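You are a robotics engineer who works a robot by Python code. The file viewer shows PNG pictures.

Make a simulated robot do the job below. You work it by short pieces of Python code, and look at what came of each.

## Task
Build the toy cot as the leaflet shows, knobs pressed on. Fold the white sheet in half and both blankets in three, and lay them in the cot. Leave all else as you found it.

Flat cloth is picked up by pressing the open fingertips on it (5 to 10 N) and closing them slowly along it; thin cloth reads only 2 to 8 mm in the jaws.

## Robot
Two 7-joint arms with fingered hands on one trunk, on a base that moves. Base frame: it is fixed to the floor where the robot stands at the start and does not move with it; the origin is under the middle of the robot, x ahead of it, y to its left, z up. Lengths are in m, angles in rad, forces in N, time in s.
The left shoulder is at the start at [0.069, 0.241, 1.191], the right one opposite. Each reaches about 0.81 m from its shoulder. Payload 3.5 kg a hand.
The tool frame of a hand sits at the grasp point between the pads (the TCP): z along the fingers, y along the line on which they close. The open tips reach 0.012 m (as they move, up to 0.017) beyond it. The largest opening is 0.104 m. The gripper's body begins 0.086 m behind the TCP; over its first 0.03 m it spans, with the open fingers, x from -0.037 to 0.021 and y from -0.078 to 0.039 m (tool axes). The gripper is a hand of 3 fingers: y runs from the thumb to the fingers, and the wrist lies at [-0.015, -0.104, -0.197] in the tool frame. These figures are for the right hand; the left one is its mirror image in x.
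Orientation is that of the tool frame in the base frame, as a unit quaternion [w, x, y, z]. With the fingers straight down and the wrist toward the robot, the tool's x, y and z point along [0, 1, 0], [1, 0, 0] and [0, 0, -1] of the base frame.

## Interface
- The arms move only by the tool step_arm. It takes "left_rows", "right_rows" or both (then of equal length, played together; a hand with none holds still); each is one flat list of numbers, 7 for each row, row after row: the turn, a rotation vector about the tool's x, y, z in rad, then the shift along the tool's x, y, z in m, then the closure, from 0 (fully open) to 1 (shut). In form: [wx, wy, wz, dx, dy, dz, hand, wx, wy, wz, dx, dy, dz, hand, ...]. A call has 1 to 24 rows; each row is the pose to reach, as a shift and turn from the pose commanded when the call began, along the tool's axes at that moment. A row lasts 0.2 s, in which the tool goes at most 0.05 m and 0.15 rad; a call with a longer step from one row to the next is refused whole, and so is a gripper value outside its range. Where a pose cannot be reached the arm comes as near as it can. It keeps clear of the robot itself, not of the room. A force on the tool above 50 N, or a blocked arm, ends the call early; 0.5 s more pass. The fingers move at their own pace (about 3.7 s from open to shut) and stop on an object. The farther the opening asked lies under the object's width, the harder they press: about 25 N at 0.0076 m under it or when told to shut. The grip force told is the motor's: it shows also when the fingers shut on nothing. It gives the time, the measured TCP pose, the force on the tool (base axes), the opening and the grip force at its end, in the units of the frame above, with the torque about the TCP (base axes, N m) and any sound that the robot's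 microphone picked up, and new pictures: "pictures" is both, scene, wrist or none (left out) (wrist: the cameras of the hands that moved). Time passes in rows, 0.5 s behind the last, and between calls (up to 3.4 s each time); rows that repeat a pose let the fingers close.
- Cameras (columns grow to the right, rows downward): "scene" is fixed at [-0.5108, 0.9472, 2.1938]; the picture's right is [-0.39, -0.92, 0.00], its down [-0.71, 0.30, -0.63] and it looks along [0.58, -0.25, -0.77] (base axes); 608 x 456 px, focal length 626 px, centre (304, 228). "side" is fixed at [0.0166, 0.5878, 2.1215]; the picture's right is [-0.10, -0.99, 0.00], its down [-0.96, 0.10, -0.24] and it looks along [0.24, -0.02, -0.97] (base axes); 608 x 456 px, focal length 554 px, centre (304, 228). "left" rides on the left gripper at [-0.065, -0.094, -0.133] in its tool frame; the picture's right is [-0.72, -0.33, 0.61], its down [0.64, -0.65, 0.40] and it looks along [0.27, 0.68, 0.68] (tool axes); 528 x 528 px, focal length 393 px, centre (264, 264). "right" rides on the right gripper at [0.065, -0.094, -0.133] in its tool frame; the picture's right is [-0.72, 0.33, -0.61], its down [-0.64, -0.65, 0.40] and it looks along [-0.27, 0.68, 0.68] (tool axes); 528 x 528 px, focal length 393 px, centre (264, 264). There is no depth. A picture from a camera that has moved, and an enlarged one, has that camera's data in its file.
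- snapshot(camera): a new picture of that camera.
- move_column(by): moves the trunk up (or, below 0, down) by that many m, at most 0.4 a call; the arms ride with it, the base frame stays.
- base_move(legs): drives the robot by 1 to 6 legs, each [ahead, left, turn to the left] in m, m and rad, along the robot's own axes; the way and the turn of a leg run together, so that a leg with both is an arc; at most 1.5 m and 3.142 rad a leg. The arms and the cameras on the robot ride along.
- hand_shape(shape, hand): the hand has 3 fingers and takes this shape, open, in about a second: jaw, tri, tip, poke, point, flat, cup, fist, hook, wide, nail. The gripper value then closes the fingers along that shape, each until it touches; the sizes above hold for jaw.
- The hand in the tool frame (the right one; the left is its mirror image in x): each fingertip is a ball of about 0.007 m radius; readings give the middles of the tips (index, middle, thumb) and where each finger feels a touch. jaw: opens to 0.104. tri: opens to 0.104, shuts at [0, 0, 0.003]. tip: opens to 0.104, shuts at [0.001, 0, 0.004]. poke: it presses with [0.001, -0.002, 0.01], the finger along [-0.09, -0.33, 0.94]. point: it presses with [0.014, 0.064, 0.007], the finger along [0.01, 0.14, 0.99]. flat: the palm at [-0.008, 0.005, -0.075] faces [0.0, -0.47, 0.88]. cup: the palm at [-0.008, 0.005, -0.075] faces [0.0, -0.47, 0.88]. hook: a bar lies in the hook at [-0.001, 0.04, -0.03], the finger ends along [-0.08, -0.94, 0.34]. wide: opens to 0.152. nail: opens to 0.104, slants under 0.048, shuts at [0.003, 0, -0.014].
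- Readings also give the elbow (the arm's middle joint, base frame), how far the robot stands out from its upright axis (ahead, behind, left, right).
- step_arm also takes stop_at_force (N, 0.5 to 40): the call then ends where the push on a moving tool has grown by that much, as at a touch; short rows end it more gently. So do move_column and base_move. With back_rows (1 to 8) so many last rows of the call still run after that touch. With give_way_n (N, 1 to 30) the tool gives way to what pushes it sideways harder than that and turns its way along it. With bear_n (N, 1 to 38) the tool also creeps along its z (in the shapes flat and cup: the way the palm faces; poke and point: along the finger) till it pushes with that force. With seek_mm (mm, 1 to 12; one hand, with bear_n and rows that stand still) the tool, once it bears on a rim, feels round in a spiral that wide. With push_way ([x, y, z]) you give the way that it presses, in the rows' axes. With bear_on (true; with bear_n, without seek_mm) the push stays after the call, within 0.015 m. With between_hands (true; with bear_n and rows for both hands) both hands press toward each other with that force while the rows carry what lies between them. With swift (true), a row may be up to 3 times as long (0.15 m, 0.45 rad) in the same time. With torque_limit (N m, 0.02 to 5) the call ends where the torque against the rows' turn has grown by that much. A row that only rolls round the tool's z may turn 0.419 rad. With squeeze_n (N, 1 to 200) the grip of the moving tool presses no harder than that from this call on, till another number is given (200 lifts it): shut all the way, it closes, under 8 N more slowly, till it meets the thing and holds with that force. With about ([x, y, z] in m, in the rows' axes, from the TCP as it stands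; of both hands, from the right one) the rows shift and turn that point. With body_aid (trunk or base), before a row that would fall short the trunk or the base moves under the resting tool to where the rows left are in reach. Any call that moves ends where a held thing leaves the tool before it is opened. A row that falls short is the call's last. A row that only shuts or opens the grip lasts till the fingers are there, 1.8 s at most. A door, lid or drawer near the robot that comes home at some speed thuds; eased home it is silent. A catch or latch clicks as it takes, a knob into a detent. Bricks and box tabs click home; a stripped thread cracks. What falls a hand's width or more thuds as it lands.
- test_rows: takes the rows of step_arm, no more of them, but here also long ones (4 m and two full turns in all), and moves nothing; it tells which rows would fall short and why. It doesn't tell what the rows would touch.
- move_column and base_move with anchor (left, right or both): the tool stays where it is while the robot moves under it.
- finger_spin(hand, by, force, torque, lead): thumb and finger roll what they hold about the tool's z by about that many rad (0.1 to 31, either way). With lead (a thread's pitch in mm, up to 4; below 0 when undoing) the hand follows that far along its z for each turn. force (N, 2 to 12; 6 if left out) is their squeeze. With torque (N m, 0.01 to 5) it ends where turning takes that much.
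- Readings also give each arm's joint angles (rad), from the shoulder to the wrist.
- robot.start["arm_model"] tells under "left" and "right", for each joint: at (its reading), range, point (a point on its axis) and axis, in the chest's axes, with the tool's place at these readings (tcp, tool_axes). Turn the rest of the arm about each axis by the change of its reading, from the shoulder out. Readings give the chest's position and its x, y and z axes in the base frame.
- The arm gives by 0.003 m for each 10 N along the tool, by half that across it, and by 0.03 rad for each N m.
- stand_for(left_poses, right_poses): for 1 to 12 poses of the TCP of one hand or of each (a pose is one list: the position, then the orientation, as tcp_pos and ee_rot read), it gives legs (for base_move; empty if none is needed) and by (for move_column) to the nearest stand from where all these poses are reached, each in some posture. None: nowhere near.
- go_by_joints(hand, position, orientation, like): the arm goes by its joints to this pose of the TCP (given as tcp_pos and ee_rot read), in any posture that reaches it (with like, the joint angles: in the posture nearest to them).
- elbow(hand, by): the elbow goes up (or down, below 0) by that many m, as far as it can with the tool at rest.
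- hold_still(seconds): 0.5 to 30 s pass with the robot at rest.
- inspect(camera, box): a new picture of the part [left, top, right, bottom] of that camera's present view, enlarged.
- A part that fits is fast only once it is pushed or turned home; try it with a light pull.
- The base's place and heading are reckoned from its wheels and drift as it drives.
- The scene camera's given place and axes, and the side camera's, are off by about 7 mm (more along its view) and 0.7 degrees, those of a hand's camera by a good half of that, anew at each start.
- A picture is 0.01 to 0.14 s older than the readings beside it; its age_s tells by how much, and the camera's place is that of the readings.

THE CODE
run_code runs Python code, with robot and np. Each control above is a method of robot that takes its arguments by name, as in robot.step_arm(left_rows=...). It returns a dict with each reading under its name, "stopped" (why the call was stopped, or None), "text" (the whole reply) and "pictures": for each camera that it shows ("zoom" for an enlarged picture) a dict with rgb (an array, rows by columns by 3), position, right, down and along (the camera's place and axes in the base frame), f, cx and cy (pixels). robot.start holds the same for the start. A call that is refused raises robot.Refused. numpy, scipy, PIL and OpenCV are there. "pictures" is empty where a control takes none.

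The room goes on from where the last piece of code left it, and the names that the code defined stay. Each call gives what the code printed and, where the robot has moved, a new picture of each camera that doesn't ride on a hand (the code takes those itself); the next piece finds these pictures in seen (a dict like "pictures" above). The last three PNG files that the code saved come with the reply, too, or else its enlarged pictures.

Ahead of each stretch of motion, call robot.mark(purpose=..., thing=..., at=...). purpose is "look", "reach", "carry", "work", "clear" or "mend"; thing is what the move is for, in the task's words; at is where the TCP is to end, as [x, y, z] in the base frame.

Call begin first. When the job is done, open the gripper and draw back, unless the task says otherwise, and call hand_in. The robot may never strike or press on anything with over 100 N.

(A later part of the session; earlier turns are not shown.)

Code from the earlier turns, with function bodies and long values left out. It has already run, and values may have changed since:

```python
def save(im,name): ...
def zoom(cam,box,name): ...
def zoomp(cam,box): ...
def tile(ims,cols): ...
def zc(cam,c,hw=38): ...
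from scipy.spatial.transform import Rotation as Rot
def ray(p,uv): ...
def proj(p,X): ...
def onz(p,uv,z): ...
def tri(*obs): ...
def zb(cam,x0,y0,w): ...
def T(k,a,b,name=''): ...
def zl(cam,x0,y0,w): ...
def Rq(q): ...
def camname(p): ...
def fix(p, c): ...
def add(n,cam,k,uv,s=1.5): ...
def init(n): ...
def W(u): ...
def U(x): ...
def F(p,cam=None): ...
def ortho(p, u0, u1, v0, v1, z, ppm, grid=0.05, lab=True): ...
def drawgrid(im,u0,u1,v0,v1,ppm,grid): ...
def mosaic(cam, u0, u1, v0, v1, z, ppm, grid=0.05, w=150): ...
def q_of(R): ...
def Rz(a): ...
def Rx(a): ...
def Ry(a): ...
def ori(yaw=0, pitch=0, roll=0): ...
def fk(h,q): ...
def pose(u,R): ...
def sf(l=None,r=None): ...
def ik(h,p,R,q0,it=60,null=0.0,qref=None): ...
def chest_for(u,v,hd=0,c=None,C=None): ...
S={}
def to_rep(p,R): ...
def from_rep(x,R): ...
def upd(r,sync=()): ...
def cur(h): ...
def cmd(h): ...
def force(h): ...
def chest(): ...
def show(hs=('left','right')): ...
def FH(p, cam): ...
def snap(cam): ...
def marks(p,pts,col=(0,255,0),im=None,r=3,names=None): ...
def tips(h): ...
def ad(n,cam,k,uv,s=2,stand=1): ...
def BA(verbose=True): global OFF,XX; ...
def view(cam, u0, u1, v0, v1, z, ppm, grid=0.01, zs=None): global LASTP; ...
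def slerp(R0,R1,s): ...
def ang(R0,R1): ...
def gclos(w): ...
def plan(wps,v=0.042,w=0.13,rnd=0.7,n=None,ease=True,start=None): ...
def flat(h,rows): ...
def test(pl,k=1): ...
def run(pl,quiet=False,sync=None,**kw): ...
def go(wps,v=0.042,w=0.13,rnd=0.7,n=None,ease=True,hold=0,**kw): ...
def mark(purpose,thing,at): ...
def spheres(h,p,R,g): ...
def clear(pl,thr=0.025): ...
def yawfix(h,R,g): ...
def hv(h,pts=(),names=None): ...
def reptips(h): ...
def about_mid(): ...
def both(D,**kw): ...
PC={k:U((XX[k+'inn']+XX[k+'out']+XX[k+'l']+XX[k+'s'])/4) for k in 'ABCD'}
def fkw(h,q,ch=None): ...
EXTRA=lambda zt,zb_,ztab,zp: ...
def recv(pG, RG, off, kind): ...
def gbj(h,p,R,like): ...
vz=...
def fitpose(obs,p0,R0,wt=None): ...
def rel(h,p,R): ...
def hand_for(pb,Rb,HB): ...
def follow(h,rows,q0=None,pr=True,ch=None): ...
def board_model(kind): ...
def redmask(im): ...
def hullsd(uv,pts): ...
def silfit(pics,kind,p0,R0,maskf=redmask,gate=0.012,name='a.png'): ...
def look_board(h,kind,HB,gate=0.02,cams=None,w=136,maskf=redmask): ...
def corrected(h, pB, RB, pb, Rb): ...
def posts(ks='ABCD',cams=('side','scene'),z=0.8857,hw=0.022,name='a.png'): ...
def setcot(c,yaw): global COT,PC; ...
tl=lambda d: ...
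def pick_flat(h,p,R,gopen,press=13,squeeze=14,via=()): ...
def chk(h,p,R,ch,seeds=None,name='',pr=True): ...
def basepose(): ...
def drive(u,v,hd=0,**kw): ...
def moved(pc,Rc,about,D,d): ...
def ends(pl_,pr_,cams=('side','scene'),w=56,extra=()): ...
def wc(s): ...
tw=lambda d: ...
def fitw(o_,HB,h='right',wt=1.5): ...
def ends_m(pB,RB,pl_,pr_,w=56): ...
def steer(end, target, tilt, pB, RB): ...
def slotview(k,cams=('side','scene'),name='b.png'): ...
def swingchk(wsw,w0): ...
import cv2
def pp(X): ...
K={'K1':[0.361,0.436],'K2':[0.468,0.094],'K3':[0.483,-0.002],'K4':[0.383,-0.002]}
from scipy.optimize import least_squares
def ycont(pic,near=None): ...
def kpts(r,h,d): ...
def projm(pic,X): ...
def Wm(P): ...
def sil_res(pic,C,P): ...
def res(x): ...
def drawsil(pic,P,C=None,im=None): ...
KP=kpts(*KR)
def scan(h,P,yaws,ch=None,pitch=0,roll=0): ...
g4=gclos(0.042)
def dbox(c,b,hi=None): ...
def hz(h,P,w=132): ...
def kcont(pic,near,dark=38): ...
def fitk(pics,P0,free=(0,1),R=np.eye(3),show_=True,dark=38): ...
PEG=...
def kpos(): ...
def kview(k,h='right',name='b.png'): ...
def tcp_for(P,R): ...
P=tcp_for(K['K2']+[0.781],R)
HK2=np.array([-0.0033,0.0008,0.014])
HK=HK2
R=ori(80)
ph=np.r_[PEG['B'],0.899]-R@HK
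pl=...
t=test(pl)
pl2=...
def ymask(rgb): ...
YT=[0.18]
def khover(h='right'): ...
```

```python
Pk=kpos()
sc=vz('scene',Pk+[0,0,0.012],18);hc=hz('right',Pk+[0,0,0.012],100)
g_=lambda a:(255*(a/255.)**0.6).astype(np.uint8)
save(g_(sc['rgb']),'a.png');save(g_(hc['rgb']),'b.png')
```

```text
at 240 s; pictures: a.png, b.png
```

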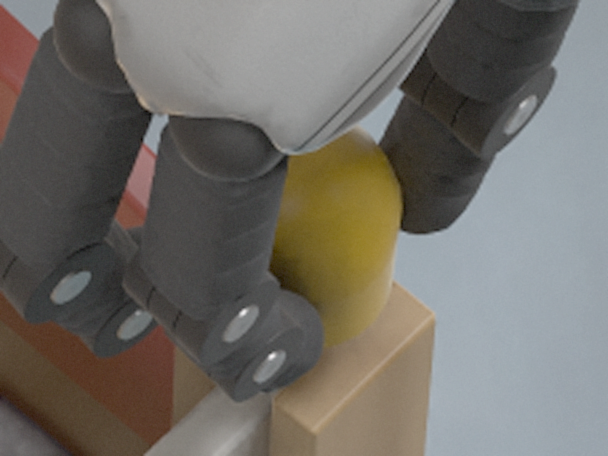

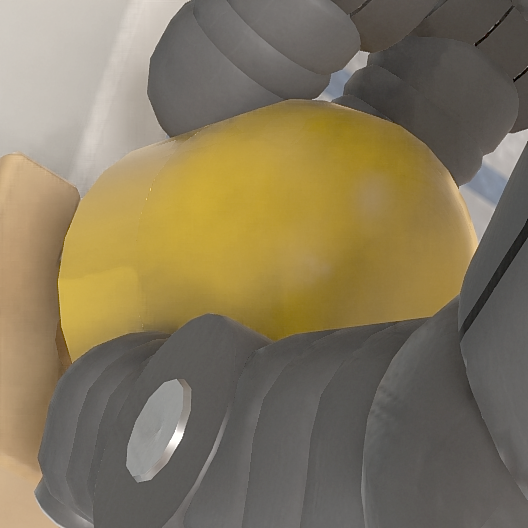

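```python
def fitk5(obs,P0,zw=1.0):
    def f(x):
        Rk=Rot.from_rotvec([x[3],x[4],0]).as_matrix()
        return np.r_[np.concatenate([sil_res(pic,np.array(C,float),KP@Rk.T+P0+x[:3]) for pic,C in obs]),x[2]*1000*0.1*zw]
    s=least_squares(f,np.zeros(5),x_scale=[.001,.001,.001,.05,.05],loss='soft_l1',f_scale=0.3)
    Rk=Rot.from_rotvec([s.x[3],s.x[4],0]).as_matrix();P=P0+s.x[:3]
    print('base',np.round(P,4),'axis',np.round(Rk[:,2],3),'res',np.round(s.fun,1))
    return P,Rk
Cs=[(357,128),(378,145),(393,169),(401,196),(400,225),(394,260),(391,290),(379,318),(355,337),(328,348)]
Ch=[(70,360),(61,310),(59,275),(66,235),(81,198),(108,168),(135,150),(170,139),(235,116),(290,99),(330,102),(385,119),(420,141),(450,173),(470,212),(478,243)]
Pf,Rk=fitk5([(sc,Cs),(hc,Ch)],Pk)
save(np.hstack([drawsil(sc,KP@Rk.T+Pf,Cs,g_(sc['rgb'])),cv2.resize(drawsil(hc,KP@Rk.T+Pf,Ch,g_(hc['rgb'])),(456,456))]),'b.png')
print(tips('right'))
```

```text
base [0.3699 0.4884 0.8987] axis [ 0.043 -0.112  0.993] res [ 0.   0.1  0.   0.  -0.1 -0.3 -0.2 -0.2 -0.4 -0.3  0.7  0.5  0.5  0.5  0.4  0.2  0.1 -0.1 -0.   0.2 -0.1 -0.   0.1  0.2  0.2  0.2  0. ]
[[0.3615 0.5024 0.9079]
 [0.3782 0.5033 0.9081]
 [0.3626 0.4682 0.9096]]
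at 240 s; pictures: b.png
```

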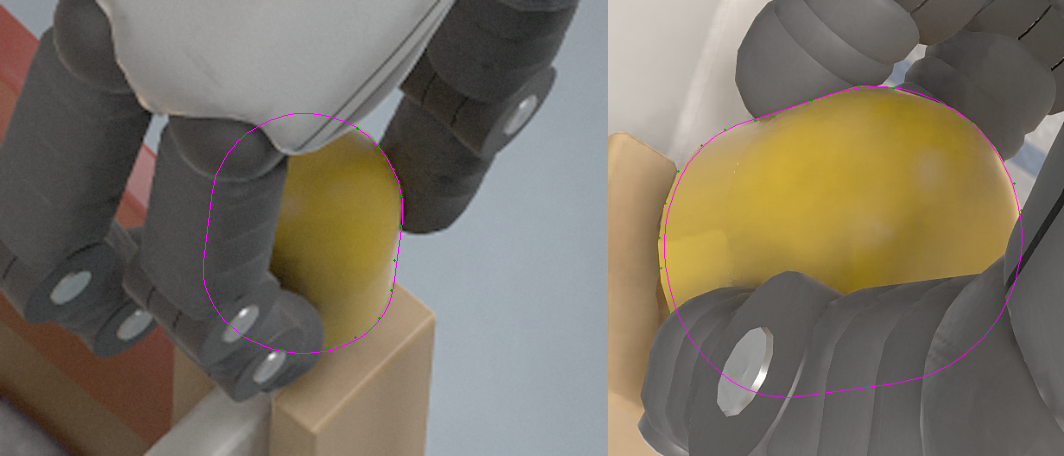

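```python
def kset(k,Pf,axis,frac=0.85,h='right'):
    global HK
    pm,Rm=cur(h)[:2];HK=Rm.T@(Pf-pm)
    p,R=cmd(h)[:2]
    dR=Rot.from_rotvec(np.cross(axis,[0,0,1])*frac).as_matrix()
    R2=dR@R;e=p-pm
    p1=np.r_[PEG[k],0.8972]-dR@Rm@HK+e
    p2=p1-[0,0,0.0145]
    pl=plan({h:[(p1,R2,1.0),(p2,R2,1.0)]},n=8,ease=False)
    t=test(pl)
    if t.startswith('every'):
        mark('work','yellow knob',p2)
        run(pl,stop_at_force=5)
        print(kpos())
kset('B',Pf,Rk[:,2])
kview('B')
```

```text
test: every row is in reach
right fingertips at the last pose, as now bent (base frame): [[0.11, 0.617, 0.891], [0.126, 0.625, 0.891], [0.124, 0.587, 0.895]]
t 241.9 stopped stopped in row 8 (right hand): the force on the tool changed by as much as was asked; the commanded pose now lies on the row's line, as far along as the tool got
  right p [0.363  0.4874 0.8993] err mm [0. 0. 0.] deg [0. 0. 0.] F [-0.2 -0.1  1.8] w 0.0199 g 13.6 q [ 1.62  0.72 -1.83  2.32  1.09 -0.86  0.32] elb [0.34 0.13 1.16]
  | right_touch: [[0.0037, 0.0098, 0.0031], [-0.0101, 0.0126, 0.003], [-0.0019, -0.0134, 0.0038]]
  | right joints allow a turn about the tool's z of: [0.698, -3.491]
  | stopped in row 8 (right hand): the force on the tool changed by as much as was asked; the commanded pose now lies on the row's line, as far along as the tool got
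[0.3682 0.4875 0.8859]
at 242 s; pictures: scene, side, b.png
```

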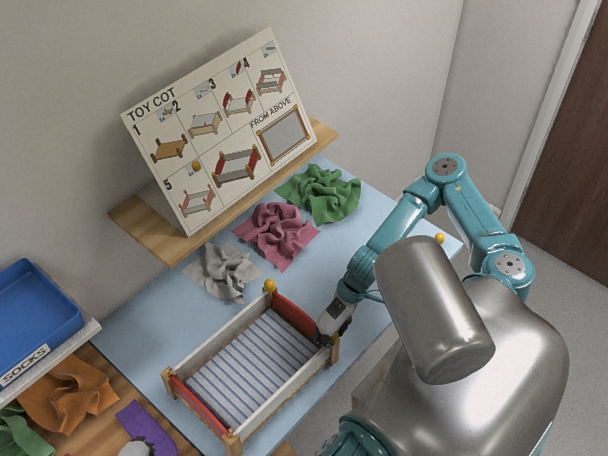

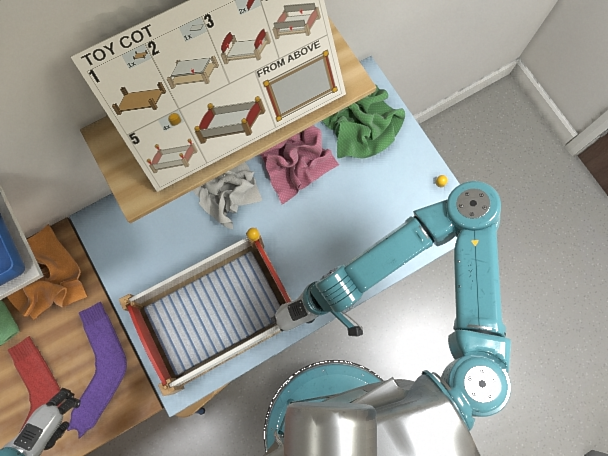

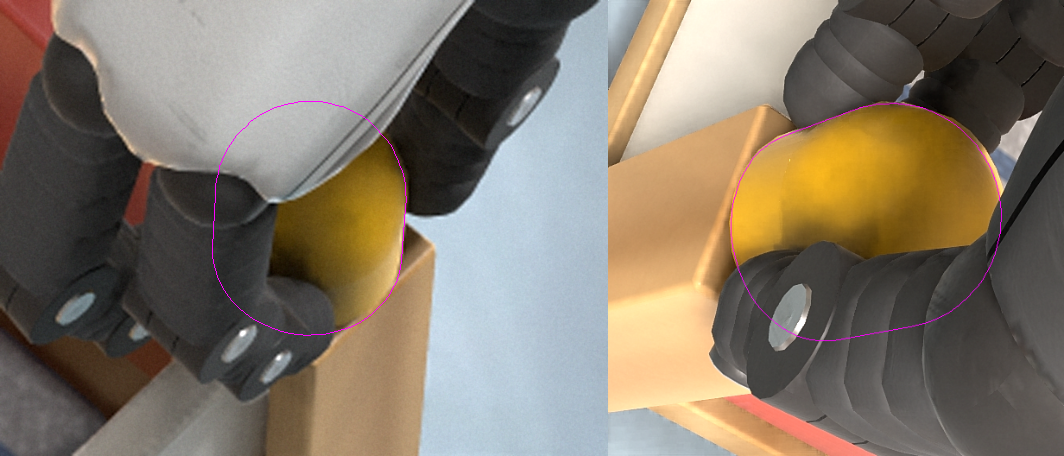

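```python
HT=np.array([-0.0022,0.002,0.0])
def kpress(k,yaw,h='right',N=32):
    p,R=cmd(h)[:2]
    go({h:[(p,R,gclos(0.034))]},n=1,quiet=True)
    upd(S,(h,))
    R=ori(yaw);top=np.r_[PEG[k],0.929]-R@HT
    go({h:[(top+[0,0,-0.008],R,gclos(0.034)),(top,R,1.0)]},n=3,squeeze_n=25,quiet=True)
    go({h:[(top,R,1.0)]},n=1,hold=9,bear_n=N)
    print(tips(h))
try:
    kpress('B',80)
except TypeError as e: print(e)
kview('B')
```

```text
t 246.3 stopped None
  right p [0.3657 0.4893 0.9235] err mm [0. 0. 0.] deg [0. 0. 0.] F [-1.3 -0.6 31.2] w 0.0 g 5.1 q [ 1.64  0.8  -1.78  2.33  1.21 -0.77  0.22] elb [0.33 0.11 1.17]
  | left_mean force: [-0.47, -0.5, -0.6]
  | right_mean force: [-1.2, -0.14, 24.53]
  | right_touch: [-, [-0.0062, 0.0004, 0.0101], [-0.0033, -0.0085, 0.0099]]
  | right joints allow a turn about the tool's z of: [0.698, -3.491]
  | heard: snap
[[0.3599 0.495  0.9202]
 [0.3766 0.4904 0.92  ]
 [0.3639 0.4819 0.9206]]
at 246 s; pictures: scene, side, b.png
```

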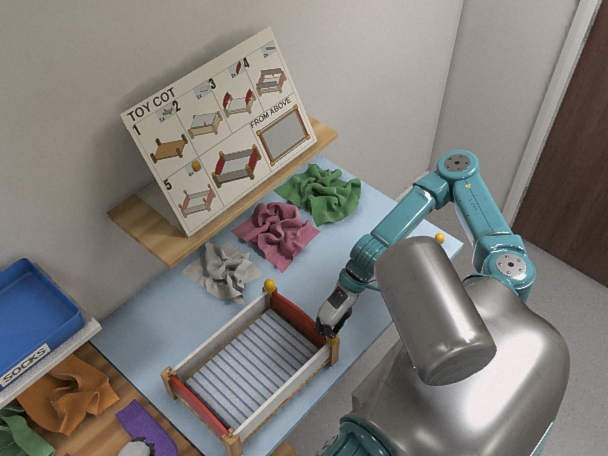

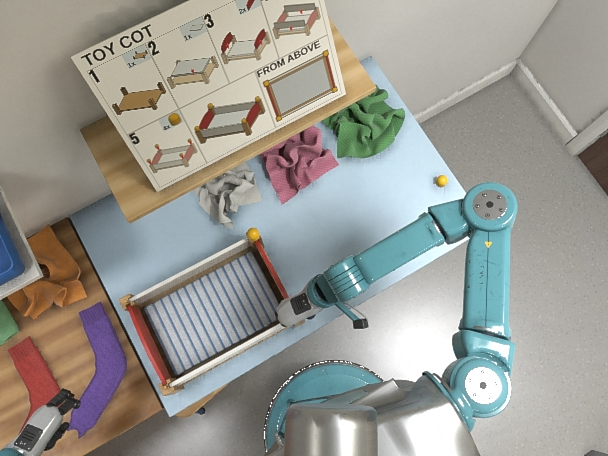

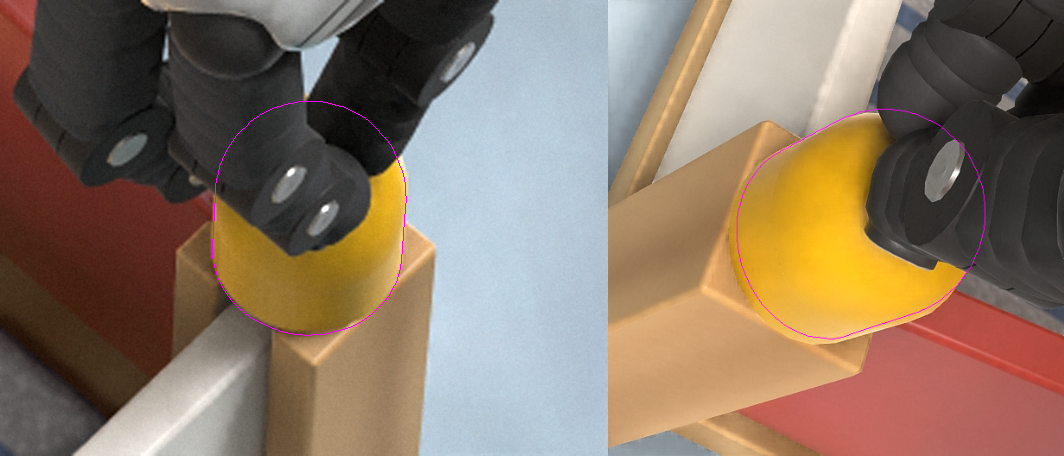

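```python
print(basepose())
for vb in (0.63,0.66):
    ch=chest_for(0.028,vb)
    print('base v',vb)
    scan('right',[0.378,0.807,0.905],[40,70],ch)
    scan('right',[0.588,0.80,0.905],[30,50],ch)
    scan('right',[0.485,-0.005,0.795],[-30,0],ch)
    scan('right',[0.383,-0.005,0.795],[-30,0],ch)
```

```text
(array([0.0271, 0.5441]), np.float64(0.3944981907659915))
base v 0.63
[0.378 0.807 0.905] yaw 40 right e=0.000 [ 1.37 -0.13 -1.62  1.79  0.63 -1.42  1.24] elb [0.38 0.46 1.09] wr [0.31 0.73 1.1 ] marg 0.27
[0.378 0.807 0.905] yaw 70 right e=0.000 [ 1.32 -0.02 -1.52  1.75  0.86 -1.13  0.57] elb [0.38 0.43 1.08] wr [0.36 0.7  1.1 ] marg 0.38
[0.588 0.8   0.905] yaw 30 right e=0.000 [ 1.42 -0.24 -1.44  0.95  0.8  -1.07  0.76] elb [0.37 0.49 1.11] wr [0.51 0.73 1.1 ] marg 0.16
[0.588 0.8   0.905] yaw 50 right e=0.000 [ 1.41 -0.21 -1.39  0.89  1.05 -0.94  0.25] elb [0.38 0.48 1.11] wr [0.53 0.71 1.1 ] marg 0.20
[ 0.485 -0.005  0.795] yaw -30 right e=0.000 [ 0.15  1.05 -0.    1.28  0.85 -0.82  0.37] elb [0.13 0.13 1.04] wr [0.39 0.03 0.99] marg 1.18
[ 0.485 -0.005  0.795] yaw 0 right e=0.000 [ 0.3   1.07 -0.06  1.    1.45 -0.85 -0.64] elb [0.15 0.13 1.05] wr [ 0.38 -0.02  0.99] marg 0.97
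[ 0.383 -0.005  0.795] yaw -30 right e=0.000 [-0.44  0.95  0.52  1.58  0.86 -0.83  0.32] elb [0.03 0.14 1.04] wr [0.29 0.03 0.99] marg 0.72
[ 0.383 -0.005  0.795] yaw 0 right e=0.000 [-0.41  1.05  0.49  1.34  1.53 -0.81 -0.63] elb [0.05 0.12 1.06] wr [ 0.28 -0.02  0.99] marg 0.74
base v 0.66
[0.378 0.807 0.905] yaw 40 right e=0.000 [ 1.37 -0.03 -1.62  1.9   0.63 -1.43  1.25] elb [0.38 0.46 1.09] wr [0.31 0.73 1.1 ] marg 0.37
[0.378 0.807 0.905] yaw 70 right e=0.000 [ 1.31  0.07 -1.51  1.85  0.86 -1.14  0.57] elb [0.38 0.43 1.08] wr [0.36 0.7  1.1 ] marg 0.48
[0.588 0.8   0.905] yaw 30 right e=0.000 [ 1.4  -0.12 -1.43  1.11  0.78 -1.1   0.79] elb [0.38 0.48 1.11] wr [0.51 0.73 1.1 ] marg 0.28
[0.588 0.8   0.905] yaw 50 right e=0.000 [ 1.4  -0.09 -1.38  1.05  1.03 -0.97  0.28] elb [0.38 0.47 1.11] wr [0.53 0.71 1.1 ] marg 0.31
[ 0.485 -0.005  0.795] yaw -30 right e=0.000 [ 0.24  1.06 -0.04  1.12  0.94 -0.79  0.21] elb [0.14 0.16 1.05] wr [0.39 0.03 0.99] marg 1.09
[ 0.485 -0.005  0.795] yaw 0 right e=0.000 [ 0.48  1.03 -0.08  0.76  1.47 -0.92 -0.84] elb [0.18 0.16 1.05] wr [ 0.38 -0.02  0.99] marg 0.73
[ 0.383 -0.005  0.795] yaw -30 right e=0.000 [-0.41  1.01  0.5   1.45  0.98 -0.77  0.22] elb [0.04 0.16 1.05] wr [0.29 0.03 0.99] marg 0.74
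[ 0.383 -0.005  0.795] yaw 0 right e=0.000 [-0.3   1.08  0.43  1.17  1.63 -0.84 -0.78] elb [0.07 0.15 1.06] wr [ 0.28 -0.02  0.99] marg 0.85
at 246 s; pictures: none, as the robot has not moved
```

```python
HK0=np.array([-0.0029,0.0003,0.014]);HK=HK0.copy()
p,R0=cmd('right')[:2]
R=ori(-15)
hov=tcp_for(K['K4']+[0.781],R)+[0,0,0.055]
pl=plan({'right':[(p+[0,0,0.018],R0,1.0),(p+[0.002,-0.002,0.04],R0,1.0),(np.array([0.43,0.33,0.94]),ori(55),g4),(np.array([0.42,0.08,0.885]),ori(5),g4),(hov,R,g4)]},v=0.045,w=0.14)
t=test(pl);follow('right',pl['right'])
```

```text
test: every row is in reach
right fingertips at the last pose, as now bent (base frame): [[0.344, 0.17, 0.837], [0.344, 0.152, 0.837], [0.333, 0.162, 0.837]]
right q..,err,elbow
[[ 1.59  1.03 -1.61  2.36  1.35 -0.87  0.13  0.    0.28  0.06  1.17]
 [ 1.45  1.37 -1.52  2.28  1.36 -0.81  0.06  0.    0.18  0.01  1.17]
 [ 1.28  1.65 -1.49  2.22  1.25 -0.64  0.22  0.    0.1   0.    1.19]
 [ 1.15  1.78 -1.52  2.06  1.09 -0.48  0.52  0.    0.07  0.    1.21]
 [ 1.09  1.83 -1.62  1.94  0.8  -0.39  0.97  0.    0.06  0.01  1.22]]
at 246 s; pictures: scene, side
```

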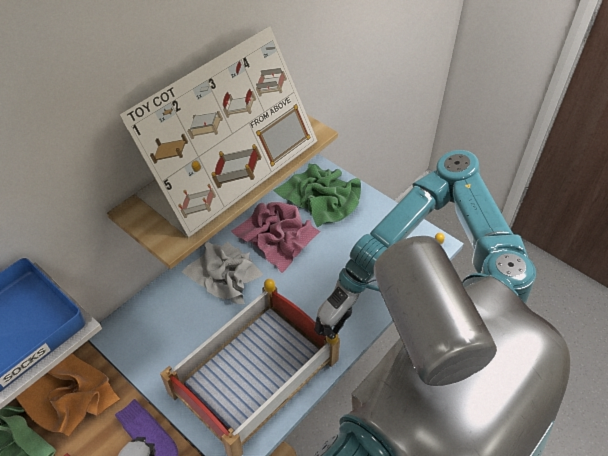

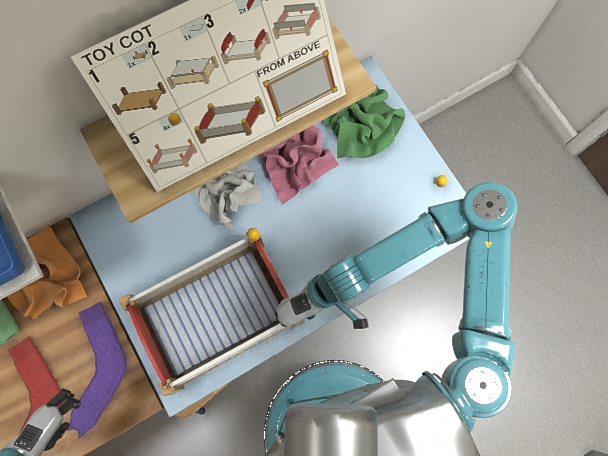

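```python
def jsim(h,q0,q1,n=10):
    for s_ in np.linspace(0,1,n+1):
        q=np.array(q0)+(np.array(q1)-np.array(q0))*s_
        r=fkw(h,q)
        print(round(s_,1),[np.round(x,3) if np.ndim(x)==1 else np.round(x[:,2],2) for x in r[:3]])
r=fkw('right',S['right_joint angles']);print(type(r),len(r));print(r)
r=ik('right',hov,ori(-15),np.array([0.3,1.1,-0.5,1.8,0.9,-0.7,0.5]));print(r)
```

```text
<class 'tuple'> 3
(array([0.3655, 0.489 , 0.9232]), array([[-0.9856,  0.1684,  0.0126],
       [ 0.1686,  0.9856,  0.0088],
       [-0.011 ,  0.0107, -0.9998]]), array([[0.0974, 0.3714, 1.1911],
       [0.0977, 0.3044, 1.1911],
       [0.1608, 0.2397, 1.1867],
       [0.3276, 0.1084, 1.169 ],
       [0.3571, 0.1949, 1.1489],
       [0.3603, 0.3819, 1.1194],
       [0.3665, 0.4149, 1.0758]]))
(array([ 2.9417, -0.1365, -1.1192,  0.1006,  0.8577, -1.8891,  0.3699]), np.float64(0.4778504995779997))
at 246 s; pictures: none, as the robot has not moved
```

```python
def jsim(h,q0,q1,n=10):
    for s_ in np.linspace(0,1,n+1):
        q=np.array(q0)+(np.array(q1)-np.array(q0))*s_
        p_,R_,J=fkw(h,q)
        print(round(s_,1),np.round(p_,3),'z',np.round(R_[:,2],2),'elb',np.round(J[3],2),'wr',np.round(J[5],2))
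hov=tcp_for(K['K4']+[0.781],ori(-15))+[0,0,0.05]
r=chk('right',hov,ori(-15),chest(),seeds=[np.array([0.3,1.1,-0.5,1.8,0.9,-0.7,0.5])]);print(r)
r0=chk('right',cur('right')[0]+[0,0,0.03],ori(80),chest(),seeds=[np.array(S['right_joint angles'])]);print(r0)
```

```text
right e=0.000 [ 0.36  1.87 -1.07  1.93  0.36 -0.27  1.56] elb [0.1  0.01 1.26] wr [0.28 0.01 1.04] marg 0.58
[ 0.3601  1.8652 -1.0749  1.9339  0.3604 -0.267   1.5627]
          right e=0.000 [ 1.52  0.81 -1.54  2.34  1.31 -0.95  0.17] elb [0.32 0.11 1.15] wr [0.36 0.38 1.15] marg 0.17
[ 1.5242  0.8101 -1.5363  2.3425  1.3106 -0.9494  0.1691]
at 246 s; pictures: none, as the robot has not moved
```

```python
QL={h:np.array([j['range'] for j in robot.start['arm_model'][h]['joints']]) if 'joints' in robot.start['arm_model'][h] else None for h in ('left','right')}
print({k:(v if k!='joints' else '...') for k,v in robot.start['arm_model']['right'].items()} if QL['right'] is None else QL)
def ikn(h,p,R,qref,ch=None,wq=0.003):
    lo,hi=QL[h][:,0]+0.02,QL[h][:,1]-0.02
    def f(q):
        p_,R_,J=fkw(h,q,ch)
        return np.r_[p_-p,0.15*Rot.from_matrix(R_@R.T).as_rotvec(),wq*(q-qref)]
    s=least_squares(f,np.clip(qref,lo+1e-3,hi-1e-3),bounds=(lo,hi))
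    return s.x,float(np.linalg.norm(s.fun[:6]))
try:
    q1,e=ikn('right',hov,ori(-15),np.array([0.0,1.0,-0.1,1.8,0.9,-0.8,0.4]));print(q1,e)
    jsim('right',r0,q1)
except Exception as ex: print(ex)
```

```text
{'at': [1.70065, 0.02391, -1.49994, 1.72927, -2.21255, 1.70903, -1.50482], 'range': [[-1.15192, 2.96706], [-0.40143, 2.56563], [-2.56563, 2.56563], [0.03491, 2.51327], [-2.86234, 2.86234], [-2.00713, 2.00713], [-3.00197, 3.00197]], 'point': [[0.02, -0.1735, 0.0], [0.02, -0.2405, 0.0], [0.1097, -0.2427, 0.0117], [0.3194, -0.2191, 0.0412], [0.3349, -0.1272, 0.0498], [0.308, 0.0599, 0.0596], [0.3468, 0.0599, 0.0206]], 'axis': [[0.0, -1.0, 0.0], [0.1295, 0.0, -0.9916], [0.9913, -0.0239, 0.1295], [-0.1309, -0.0708, 0.9889], [-0.1422, 0.9885, 0.052], [-0.7076, -0.0647, -0.7037], [0.7052, -0.0008, -0.709]], 'slides': [False, False, False, False, False, False, False], 'tcp': [0.4384, 0.0749, -0.1215], 'tool_axes': [[0.0013, 1.0, 0.0003], [0.9906, -0.0013, 0.1365], [0.1365, 0.0001, -0.9906]]}
'NoneType' object is not subscriptable
at 246 s; pictures: none, as the robot has not moved
```

```python
QL={h:np.array(robot.start['arm_model'][h]['range']) for h in ('left','right')}
print(QL['left'].T)
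q1,e=ikn('right',hov,ori(-15),np.array([0.0,1.0,-0.1,1.8,0.9,-0.8,0.4]));print(q1,e)
jsim('right',r0,q1)
```

```text
[[-1.1519 -0.4014 -2.5656  0.0349 -2.8623 -2.0071 -3.002 ]
 [ 2.9671  2.5656  2.5656  2.5133  2.8623  2.0071  3.002 ]]
[-0.5196  0.8594  0.675   1.9339  0.9141 -1.0231  0.1794] 6.961060383592471e-05
0.0 [0.366 0.489 0.954] z [-0.  0. -1.] elb [0.32 0.11 1.15] wr [0.36 0.38 1.15]
0.1 [0.387 0.504 0.965] z [-0.    0.13 -0.99] elb [0.31 0.1  1.11] wr [0.38 0.38 1.15]
0.2 [0.415 0.502 0.972] z [ 0.    0.23 -0.97] elb [0.29 0.1  1.08] wr [0.39 0.36 1.14]
0.3 [0.445 0.484 0.972] z [ 0.02  0.31 -0.95] elb [0.27 0.1  1.05] wr [0.4  0.33 1.13]
0.4 [0.473 0.448 0.962] z [ 0.04  0.36 -0.93] elb [0.23 0.09 1.02] wr [0.41 0.3  1.11]
0.5 [0.494 0.396 0.942] z [ 0.07  0.37 -0.92] elb [0.2  0.09 1.  ] wr [0.41 0.25 1.09]
0.6 [0.503 0.33  0.915] z [ 0.09  0.35 -0.93] elb [0.16 0.08 0.99] wr [0.4  0.21 1.07]
0.7 [0.497 0.254 0.886] z [ 0.1   0.3  -0.95] elb [0.12 0.08 0.99] wr [0.38 0.16 1.05]
0.8 [0.474 0.17  0.861] z [ 0.09  0.22 -0.97] elb [0.08 0.07 1.  ] wr [0.35 0.1  1.04]
0.9 [0.435 0.083 0.845] z [ 0.06  0.12 -0.99] elb [0.04 0.07 1.01] wr [0.32 0.06 1.03]
1.0 [ 0.384 -0.003  0.845] z [-0. -0. -1.] elb [0.   0.06 1.03] wr [0.28 0.01 1.04]
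at 246 s; pictures: none, as the robot has not moved
```

```python
q1,e=ikn('right',hov,ori(-15),np.array([0.3,1.05,-0.5,1.9,1.0,-0.7,0.3]));print(q1,e)
jsim('right',r0,q1,5)
mark('reach','yellow knob',hov-[0,0,0.05])
p,R0=cmd('right')[:2]
go({'right':[(p+[0,0,0.02],R0,1.0),(p+[0.0,-0.001,0.043],R0,g4)]},n=2)
upd(S,('right',))
gbj('right',hov,ori(-15),list(q1))
pic=hz('right',K['K4']+[0.795])
P,ims=fitk([pic],K['K4']+[0.781])
save(ims[0],'b.png')
posts('BCD')
```

```text
[ 0.6855  1.8289 -1.3124  1.9318  0.6205 -0.3157  1.2268] 0.0005025922190634003
0.0 [0.366 0.489 0.954] z [-0.  0. -1.] elb [0.32 0.11 1.15] wr [0.36 0.38 1.15]
0.2 [0.418 0.435 0.92 ] z [-0.08  0.11 -0.99] elb [0.27 0.06 1.13] wr [0.39 0.32 1.11]
0.4 [0.45  0.347 0.878] z [-0.08  0.18 -0.98] elb [0.21 0.03 1.13] wr [0.39 0.24 1.07]
0.6 [0.453 0.235 0.843] z [-0.05  0.18 -0.98] elb [0.16 0.01 1.15] wr [0.36 0.16 1.04]
0.8 [0.428 0.113 0.829] z [-0.02  0.12 -0.99] elb [0.11 0.   1.19] wr [0.33 0.08 1.03]
1.0 [ 0.384 -0.003  0.845] z [-0.  0. -1.] elb [0.08 0.01 1.24] wr [0.28 0.01 1.04]
t 247.2 stopped None
  right p [0.3663 0.486  0.9526] err mm [0. 0. 0.] deg [0. 0. 0.] F [-0.3 -0.1 -0.5] w 0.037 g 0.1 q [ 1.7   0.82 -1.74  2.35  1.33 -0.82  0.2 ] elb [0.33 0.1  1.18]
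  | right joints allow a turn about the tool's z of: [0.524, -3.491]
t 249.5 stopped None
  right p [ 0.3834 -0.0035  0.8448] err mm [0. 0. 0.] deg [0. 0. 0.] F [0.  0.3 0.4] w 0.041 g 0.0 q [ 0.68  1.84 -1.32  1.94  0.58 -0.3   1.26] elb [0.08 0.01 1.24]
knob [ 0.3833 -0.0064  0.781 ] med res 0.11 n 204
at 250 s; pictures: scene, side, b.png, a.png
```

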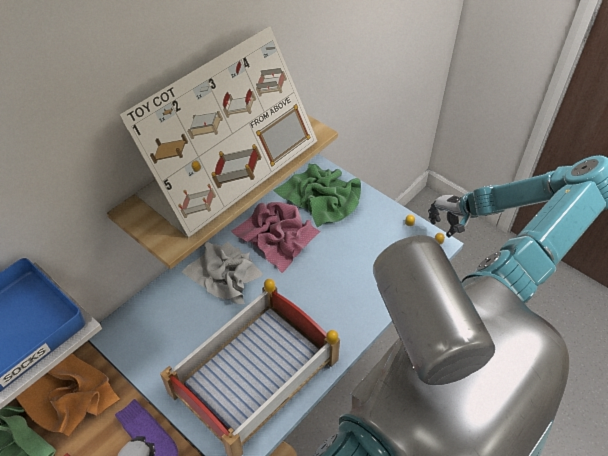

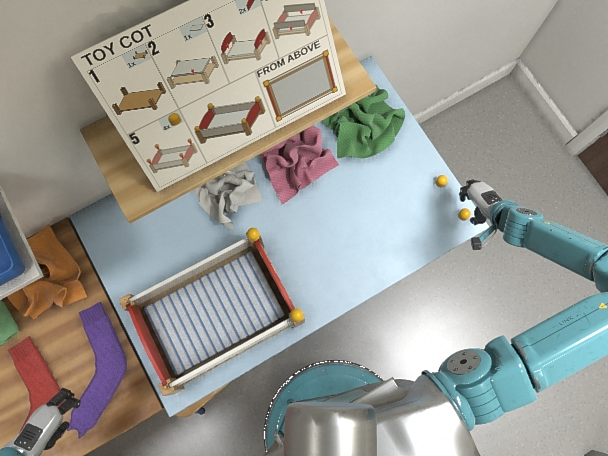

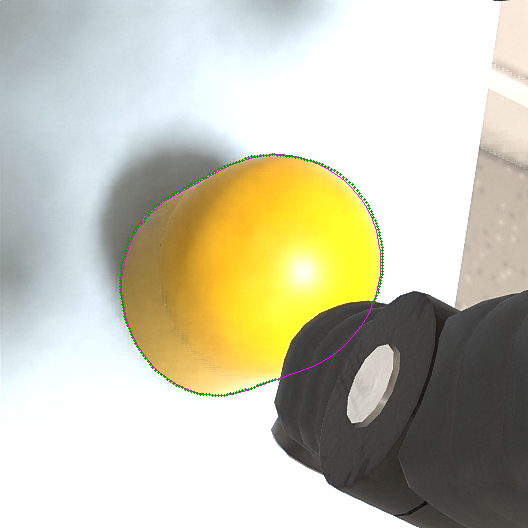

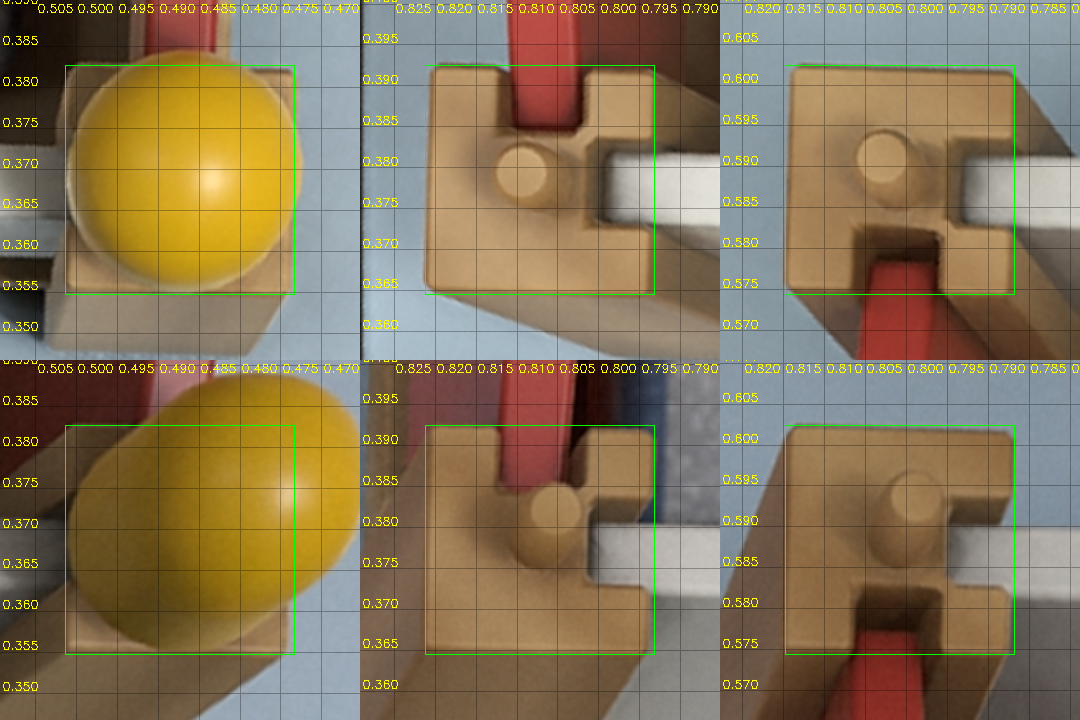

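```python
K['K4']=[0.3833,-0.0063]
R=ori(-15);HKg=np.array([-0.0024,0.0,0.0138]);P=np.r_[K['K4'],0.781]-R@HKg
pl=plan({'right':[(P+[0,0,0.018],R,g4),(P,R,gclos(0.036))]},n=3)
t=test(pl)
if t.startswith('every'):
    run(pl)
    go({'right':[(P,R,1.0)]},n=1,squeeze_n=8)
    print(tips('right'))
    HK=HKg.copy()
    khover()
    # carry test
    pl=plan({'right':[(P+[0.005,0.01,0.04],R,1.0),(np.array([0.46,0.2,0.89]),ori(10),1.0),(np.array([0.47,0.42,0.945]),ori(35),1.0),(np.array([0.41,0.66,0.94]),ori(60),1.0)]},v=0.045)
    t=test(pl);follow('right',pl['right'])
```

```text
test: every row is in reach
right fingertips at the last pose, as now bent (base frame): [[0.368, 0.177, 0.791], [0.371, 0.161, 0.791], [0.313, 0.162, 0.792]]
t 250.6 stopped None
  right p [ 0.384  -0.0039  0.7953] err mm [0.1 0.1 0.5] deg [-0.3  0.3  0.1] F [-0.3  0.1  0.1] w 0.0367 g 0.0 q [ 0.78  1.71 -1.48  1.84  0.34 -0.3   1.45] elb [0.09 0.   1.2 ]
  | right joints allow a turn about the tool's z of: [2.618, -0.175]
t 252.1 stopped None
  right p [ 0.3839 -0.0038  0.7955] err mm [0.  0.1 0.7] deg [-0.3  0.3  0.1] F [-0.2 -0.   0.3] w 0.0228 g 7.5 q [ 0.78  1.71 -1.48  1.84  0.34 -0.3   1.45] elb [0.09 0.   1.2 ]
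  | left_mean force: [-0.37, -0.41, -0.91]
  | right_mean force: [-0.17, 0.0, 0.45]
  | right_touch: [[0.0034, 0.012, 0.0037], [-0.0097, 0.0118, 0.0051], [0.0002, -0.0126, 0.0042]]
  | right joints allow a turn about the tool's z of: [2.618, -0.175]
[[ 0.4003 -0.0024  0.7915]
 [ 0.3989 -0.0195  0.7915]
 [ 0.3663  0.0003  0.7936]]
kpos [ 0.3833 -0.0062  0.7818]
test: every row is in reach
right fingertips at the last pose, as now bent (base frame): [[0.087, 0.8, 0.934], [0.105, 0.8, 0.934], [0.09, 0.765, 0.936]]
right q..,err,elbow
[[ 0.71  1.78 -1.32  1.97  0.53 -0.37  1.28  0.    0.09  0.    1.22]
 [ 0.71  1.55 -0.98  2.21  0.81 -0.76  0.85  0.    0.13  0.    1.17]
 [ 0.95  1.06 -0.96  2.3   0.87 -1.22  0.68  0.    0.23  0.05  1.09]
 [ 1.19  0.55 -1.2   2.2   0.83 -1.38  0.69  0.    0.34  0.17  1.06]
 [ 1.32  0.15 -1.39  1.93  0.85 -1.29  0.67  0.    0.38  0.29  1.08]]
at 252 s; pictures: scene, side, b.png
```

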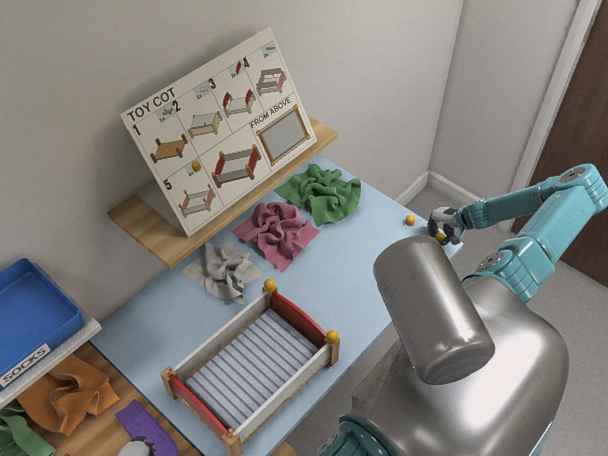

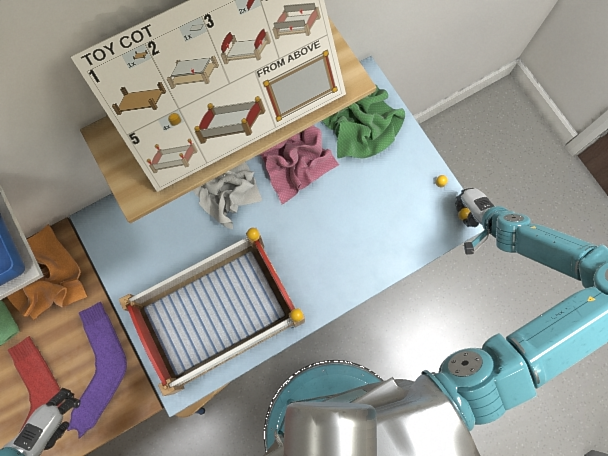

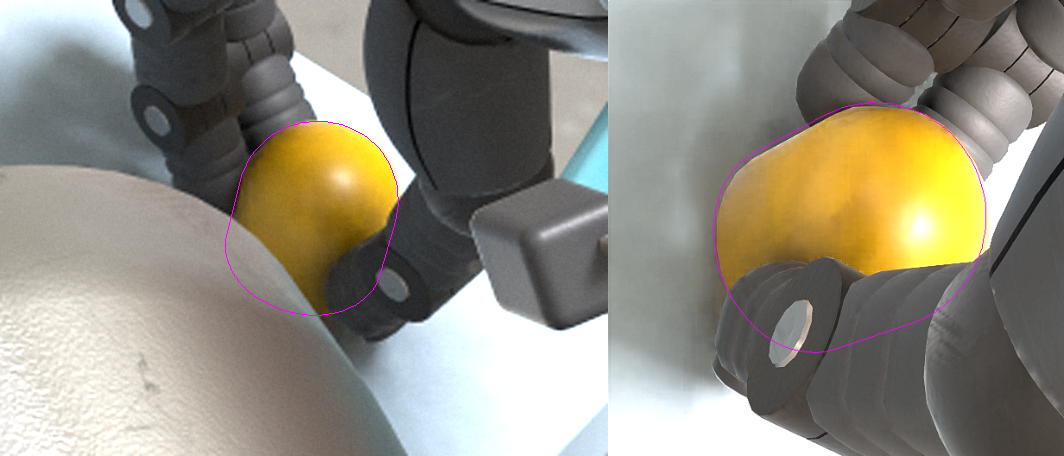

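```python
HK=np.array([-0.0026,-0.0002,0.0143])
P=cmd('right')[0];R=ori(-15)
for yaw in (65,75,85):
    RC=ori(yaw);ph=np.r_[PEG['C'],0.899]-RC@HK
    w=[(P+[0.005,0.01,0.04],R,1.0),(np.array([0.46,0.2,0.89]),ori(10),1.0),(np.array([0.47,0.45,0.95]),ori(38),1.0),(ph+[0.012,-0.06,0.022],ori(yaw-5),1.0),(ph,RC,1.0)]
    pl=plan({'right':w+[(ph-[0,0,0.02],RC,1.0),(ph+[0,0,0.04],RC,1.0)]},v=0.049,w=0.145,ease=False)
    print(yaw,len(pl['right']))
    if len(pl['right'])<=24: t=test(pl)
    follow('right',pl['right'])
```

```text
65 20
test: every row is in reach
right fingertips at the last pose, as now bent (base frame): [[-0.006, 0.921, 0.947], [0.011, 0.922, 0.947], [0.0, 0.887, 0.949]]
right q..,err,elbow
[[ 0.74  1.53 -0.99  2.22  0.82 -0.78  0.83  0.    0.13  0.    1.17]
 [ 1.08  0.83 -1.05  2.26  0.87 -1.33  0.67  0.    0.29  0.1   1.07]
 [ 1.31  0.14 -1.39  1.95  0.78 -1.36  0.79  0.    0.38  0.29  1.08]
 [ 1.43 -0.33 -1.47  1.44  0.9  -1.19  0.65  0.    0.36  0.43  1.12]]
75 20
test: every row is in reach
right fingertips at the last pose, as now bent (base frame): [[-0.009, 0.919, 0.947], [0.008, 0.924, 0.947], [0.003, 0.886, 0.949]]
right q..,err,elbow
[[ 0.74  1.53 -0.99  2.22  0.82 -0.78  0.83  0.    0.13  0.    1.17]
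 [ 1.08  0.83 -1.05  2.26  0.87 -1.33  0.67  0.    0.29  0.1   1.07]
 [ 1.3   0.16 -1.37  1.93  0.85 -1.3   0.64  0.    0.38  0.28  1.08]
 [ 1.43 -0.31 -1.45  1.4   1.02 -1.13  0.41  0.    0.37  0.43  1.12]]
85 20
test: every row is in reach
right fingertips at the last pose, as now bent (base frame): [[-0.011, 0.917, 0.947], [0.004, 0.924, 0.947], [0.006, 0.887, 0.949]]
right q..,err,elbow
[[ 0.74  1.53 -0.99  2.22  0.82 -0.78  0.83  0.    0.13  0.    1.17]
 [ 1.08  0.84 -1.05  2.26  0.87 -1.33  0.67  0.    0.29  0.1   1.07]
 [ 1.3   0.18 -1.35  1.91  0.93 -1.25  0.49  0.    0.38  0.28  1.08]
 [ 1.43 -0.31 -1.43  1.35  1.16 -1.08  0.15  0.    0.37  0.42  1.12]]
at 252 s; pictures: scene, side
```

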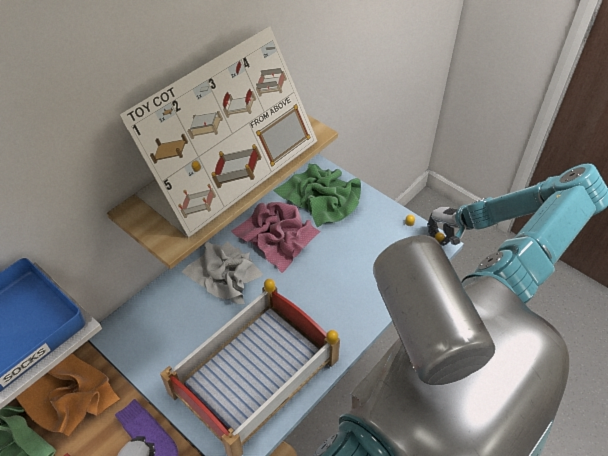

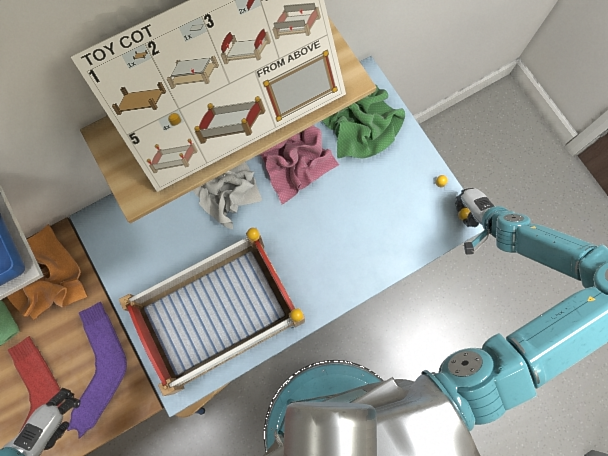

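```python
yaw=72;RC=ori(yaw);ph=np.r_[PEG['C'],0.899]-RC@HK
w=[(P+[0.005,0.01,0.04],R,1.0),(np.array([0.46,0.2,0.895]),ori(10),1.0),(np.array([0.47,0.45,0.955]),ori(38),1.0),(ph+[0.012,-0.06,0.022],ori(yaw-5),1.0),(ph,RC,1.0)]
pl=plan({'right':w},v=0.044)
t=test(pl);clear(pl,0.015)
if t.startswith('every'):
    mark('carry','yellow knob',ph-[0,0,0.013])
    run(pl)
    khover()
```

```text
test: every row is in reach
right fingertips at the last pose, as now bent (base frame): [[-0.008, 0.919, 0.907], [0.009, 0.923, 0.907], [0.002, 0.886, 0.909]]
rows 22 close: {('right', 'C'): (0.0073, 'tip', 21), ('right', 'redL'): (0.0033, 'tip', 21)}
t 257.1 stopped None
  right p [0.3773 0.8085 0.911 ] err mm [ 1.3  0.4 -2.3] deg [-0.1  0.3 -0.1] F [-0.3 -0.2 -0.3] w 0.0227 g 8.0 q [ 1.36 -0.31 -1.53  1.37  0.94 -1.06  0.48] elb [0.36 0.43 1.1 ]
  | right_touch: [[0.0037, 0.0121, 0.005], [-0.0105, 0.0128, 0.005], [0.0001, -0.0132, 0.0033]]
  | right joints allow a turn about the tool's z of: [0.524, -0.698]
kpos [0.3797 0.8075 0.8967]
at 257 s; pictures: scene, side, b.png
```

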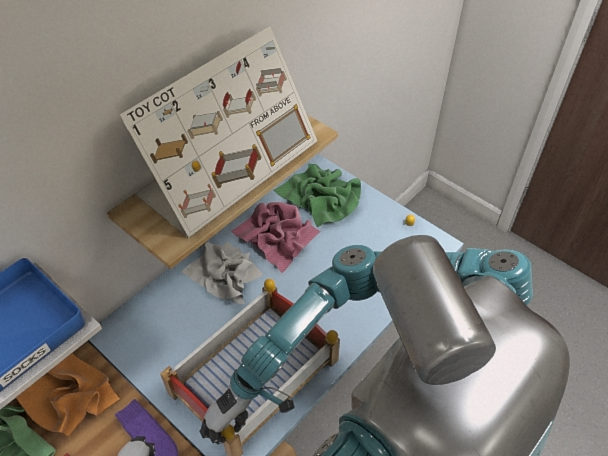

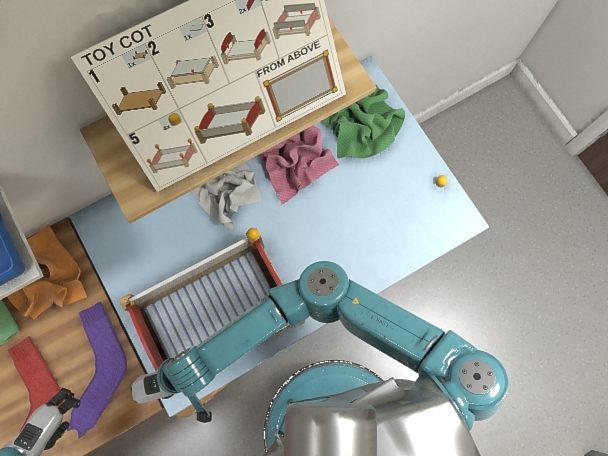

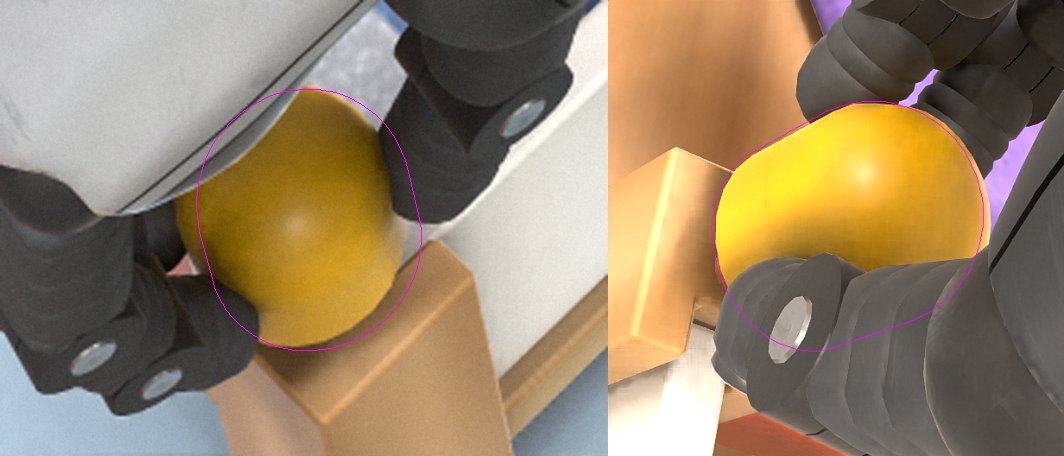

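```python
def postov(k,h='right',w=132):
    Rc=Rz(COTYAW);Pk=kpos()
    sc=vz('scene',Pk,24);hc=hz(h,Pk,w);out=[]
    for pic in (sc,hc):
        im=drawsil(pic,KP+Pk,None,g_(pic['rgb']))
        for i,d in enumerate([(-0.014,0.014),(0.014,0.014),(0.014,-0.014),(-0.014,-0.014)]):
            X=np.r_[PEG[k],0.8857]+Rc@np.r_[d,0]
            c=proj(pic,W(X));c2=proj(pic,W(X-[0,0,0.03]))
            cv2.line(im,(int(c[0]),int(c[1])),(int(c2[0]),int(c2[1])),(0,255,0),1);cv2.putText(im,str(i),(int(c[0])+3,int(c[1])-3),0,0.5,(0,160,0),1)
            print(i,np.round(c),end=' ')
        print();out.append(im)
    save(out[0],'a.png');save(out[1],'b.png');return sc,hc
COTYAW=-1.75
sc,hc=postov('C')
```

```text
0 [323. 414.] 1 [181. 269.] 2 [339. 120.] 3 [481. 262.] 
0 [130. 143.] 1 [315. 223.] 2 [284. 440.] 3 [ 80. 368.]
at 257 s; pictures: a.png, b.png
```

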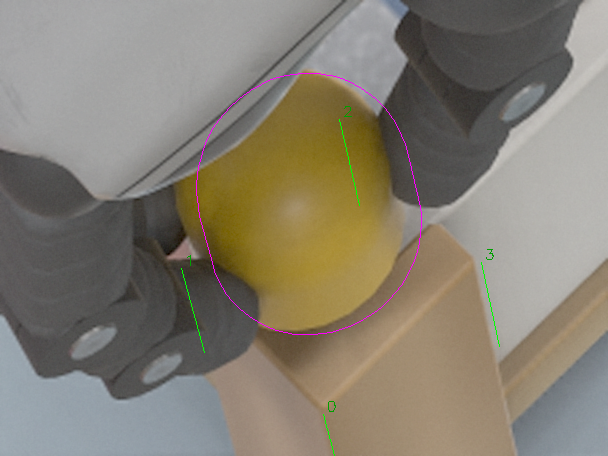

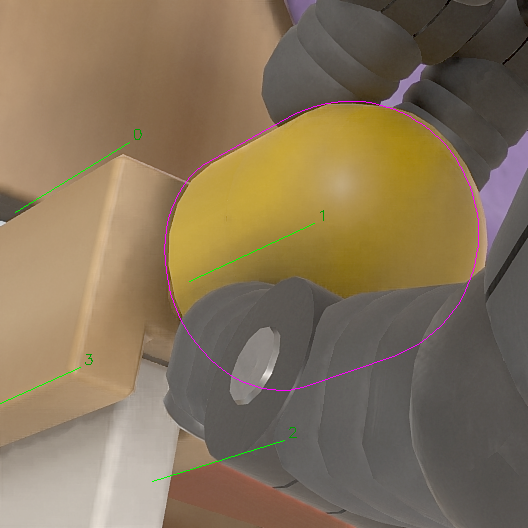

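```python
dC=np.array([0.001,0.002,0.0])
PEGtrue=dict(PEG);PEG['C']=PEGtrue['C']-dC[:2]
kset('C',kpos(),np.array([0,0,1.0]))
PEG['C']=PEGtrue['C']
kview('C')
```

```text
test: every row is in reach
right fingertips at the last pose, as now bent (base frame): [[-0.009, 0.916, 0.893], [0.008, 0.92, 0.893], [0.001, 0.883, 0.895]]
t 258.3 stopped stopped in row 4 (right hand): the force on the tool changed by as much as was asked; the commanded pose now lies on the row's line, as far along as the tool got
  right p [0.3766 0.8082 0.9091] err mm [0. 0. 0.] deg [0. 0. 0.] F [0.1 0.2 1.3] w 0.0233 g 8.0 q [ 1.36 -0.31 -1.54  1.37  0.94 -1.06  0.48] elb [0.36 0.43 1.1 ]
  | right_touch: [[0.0045, 0.0114, 0.0032], [-0.0104, 0.0126, 0.0023], [-0.0007, -0.0126, 0.0034]]
  | right joints allow a turn about the tool's z of: [0.524, -0.698]
  | stopped in row 4 (right hand): the force on the tool changed by as much as was asked; the commanded pose now lies on the row's line, as far along as the tool got
[0.379  0.8072 0.8948]
at 258 s; pictures: scene, side, b.png
```

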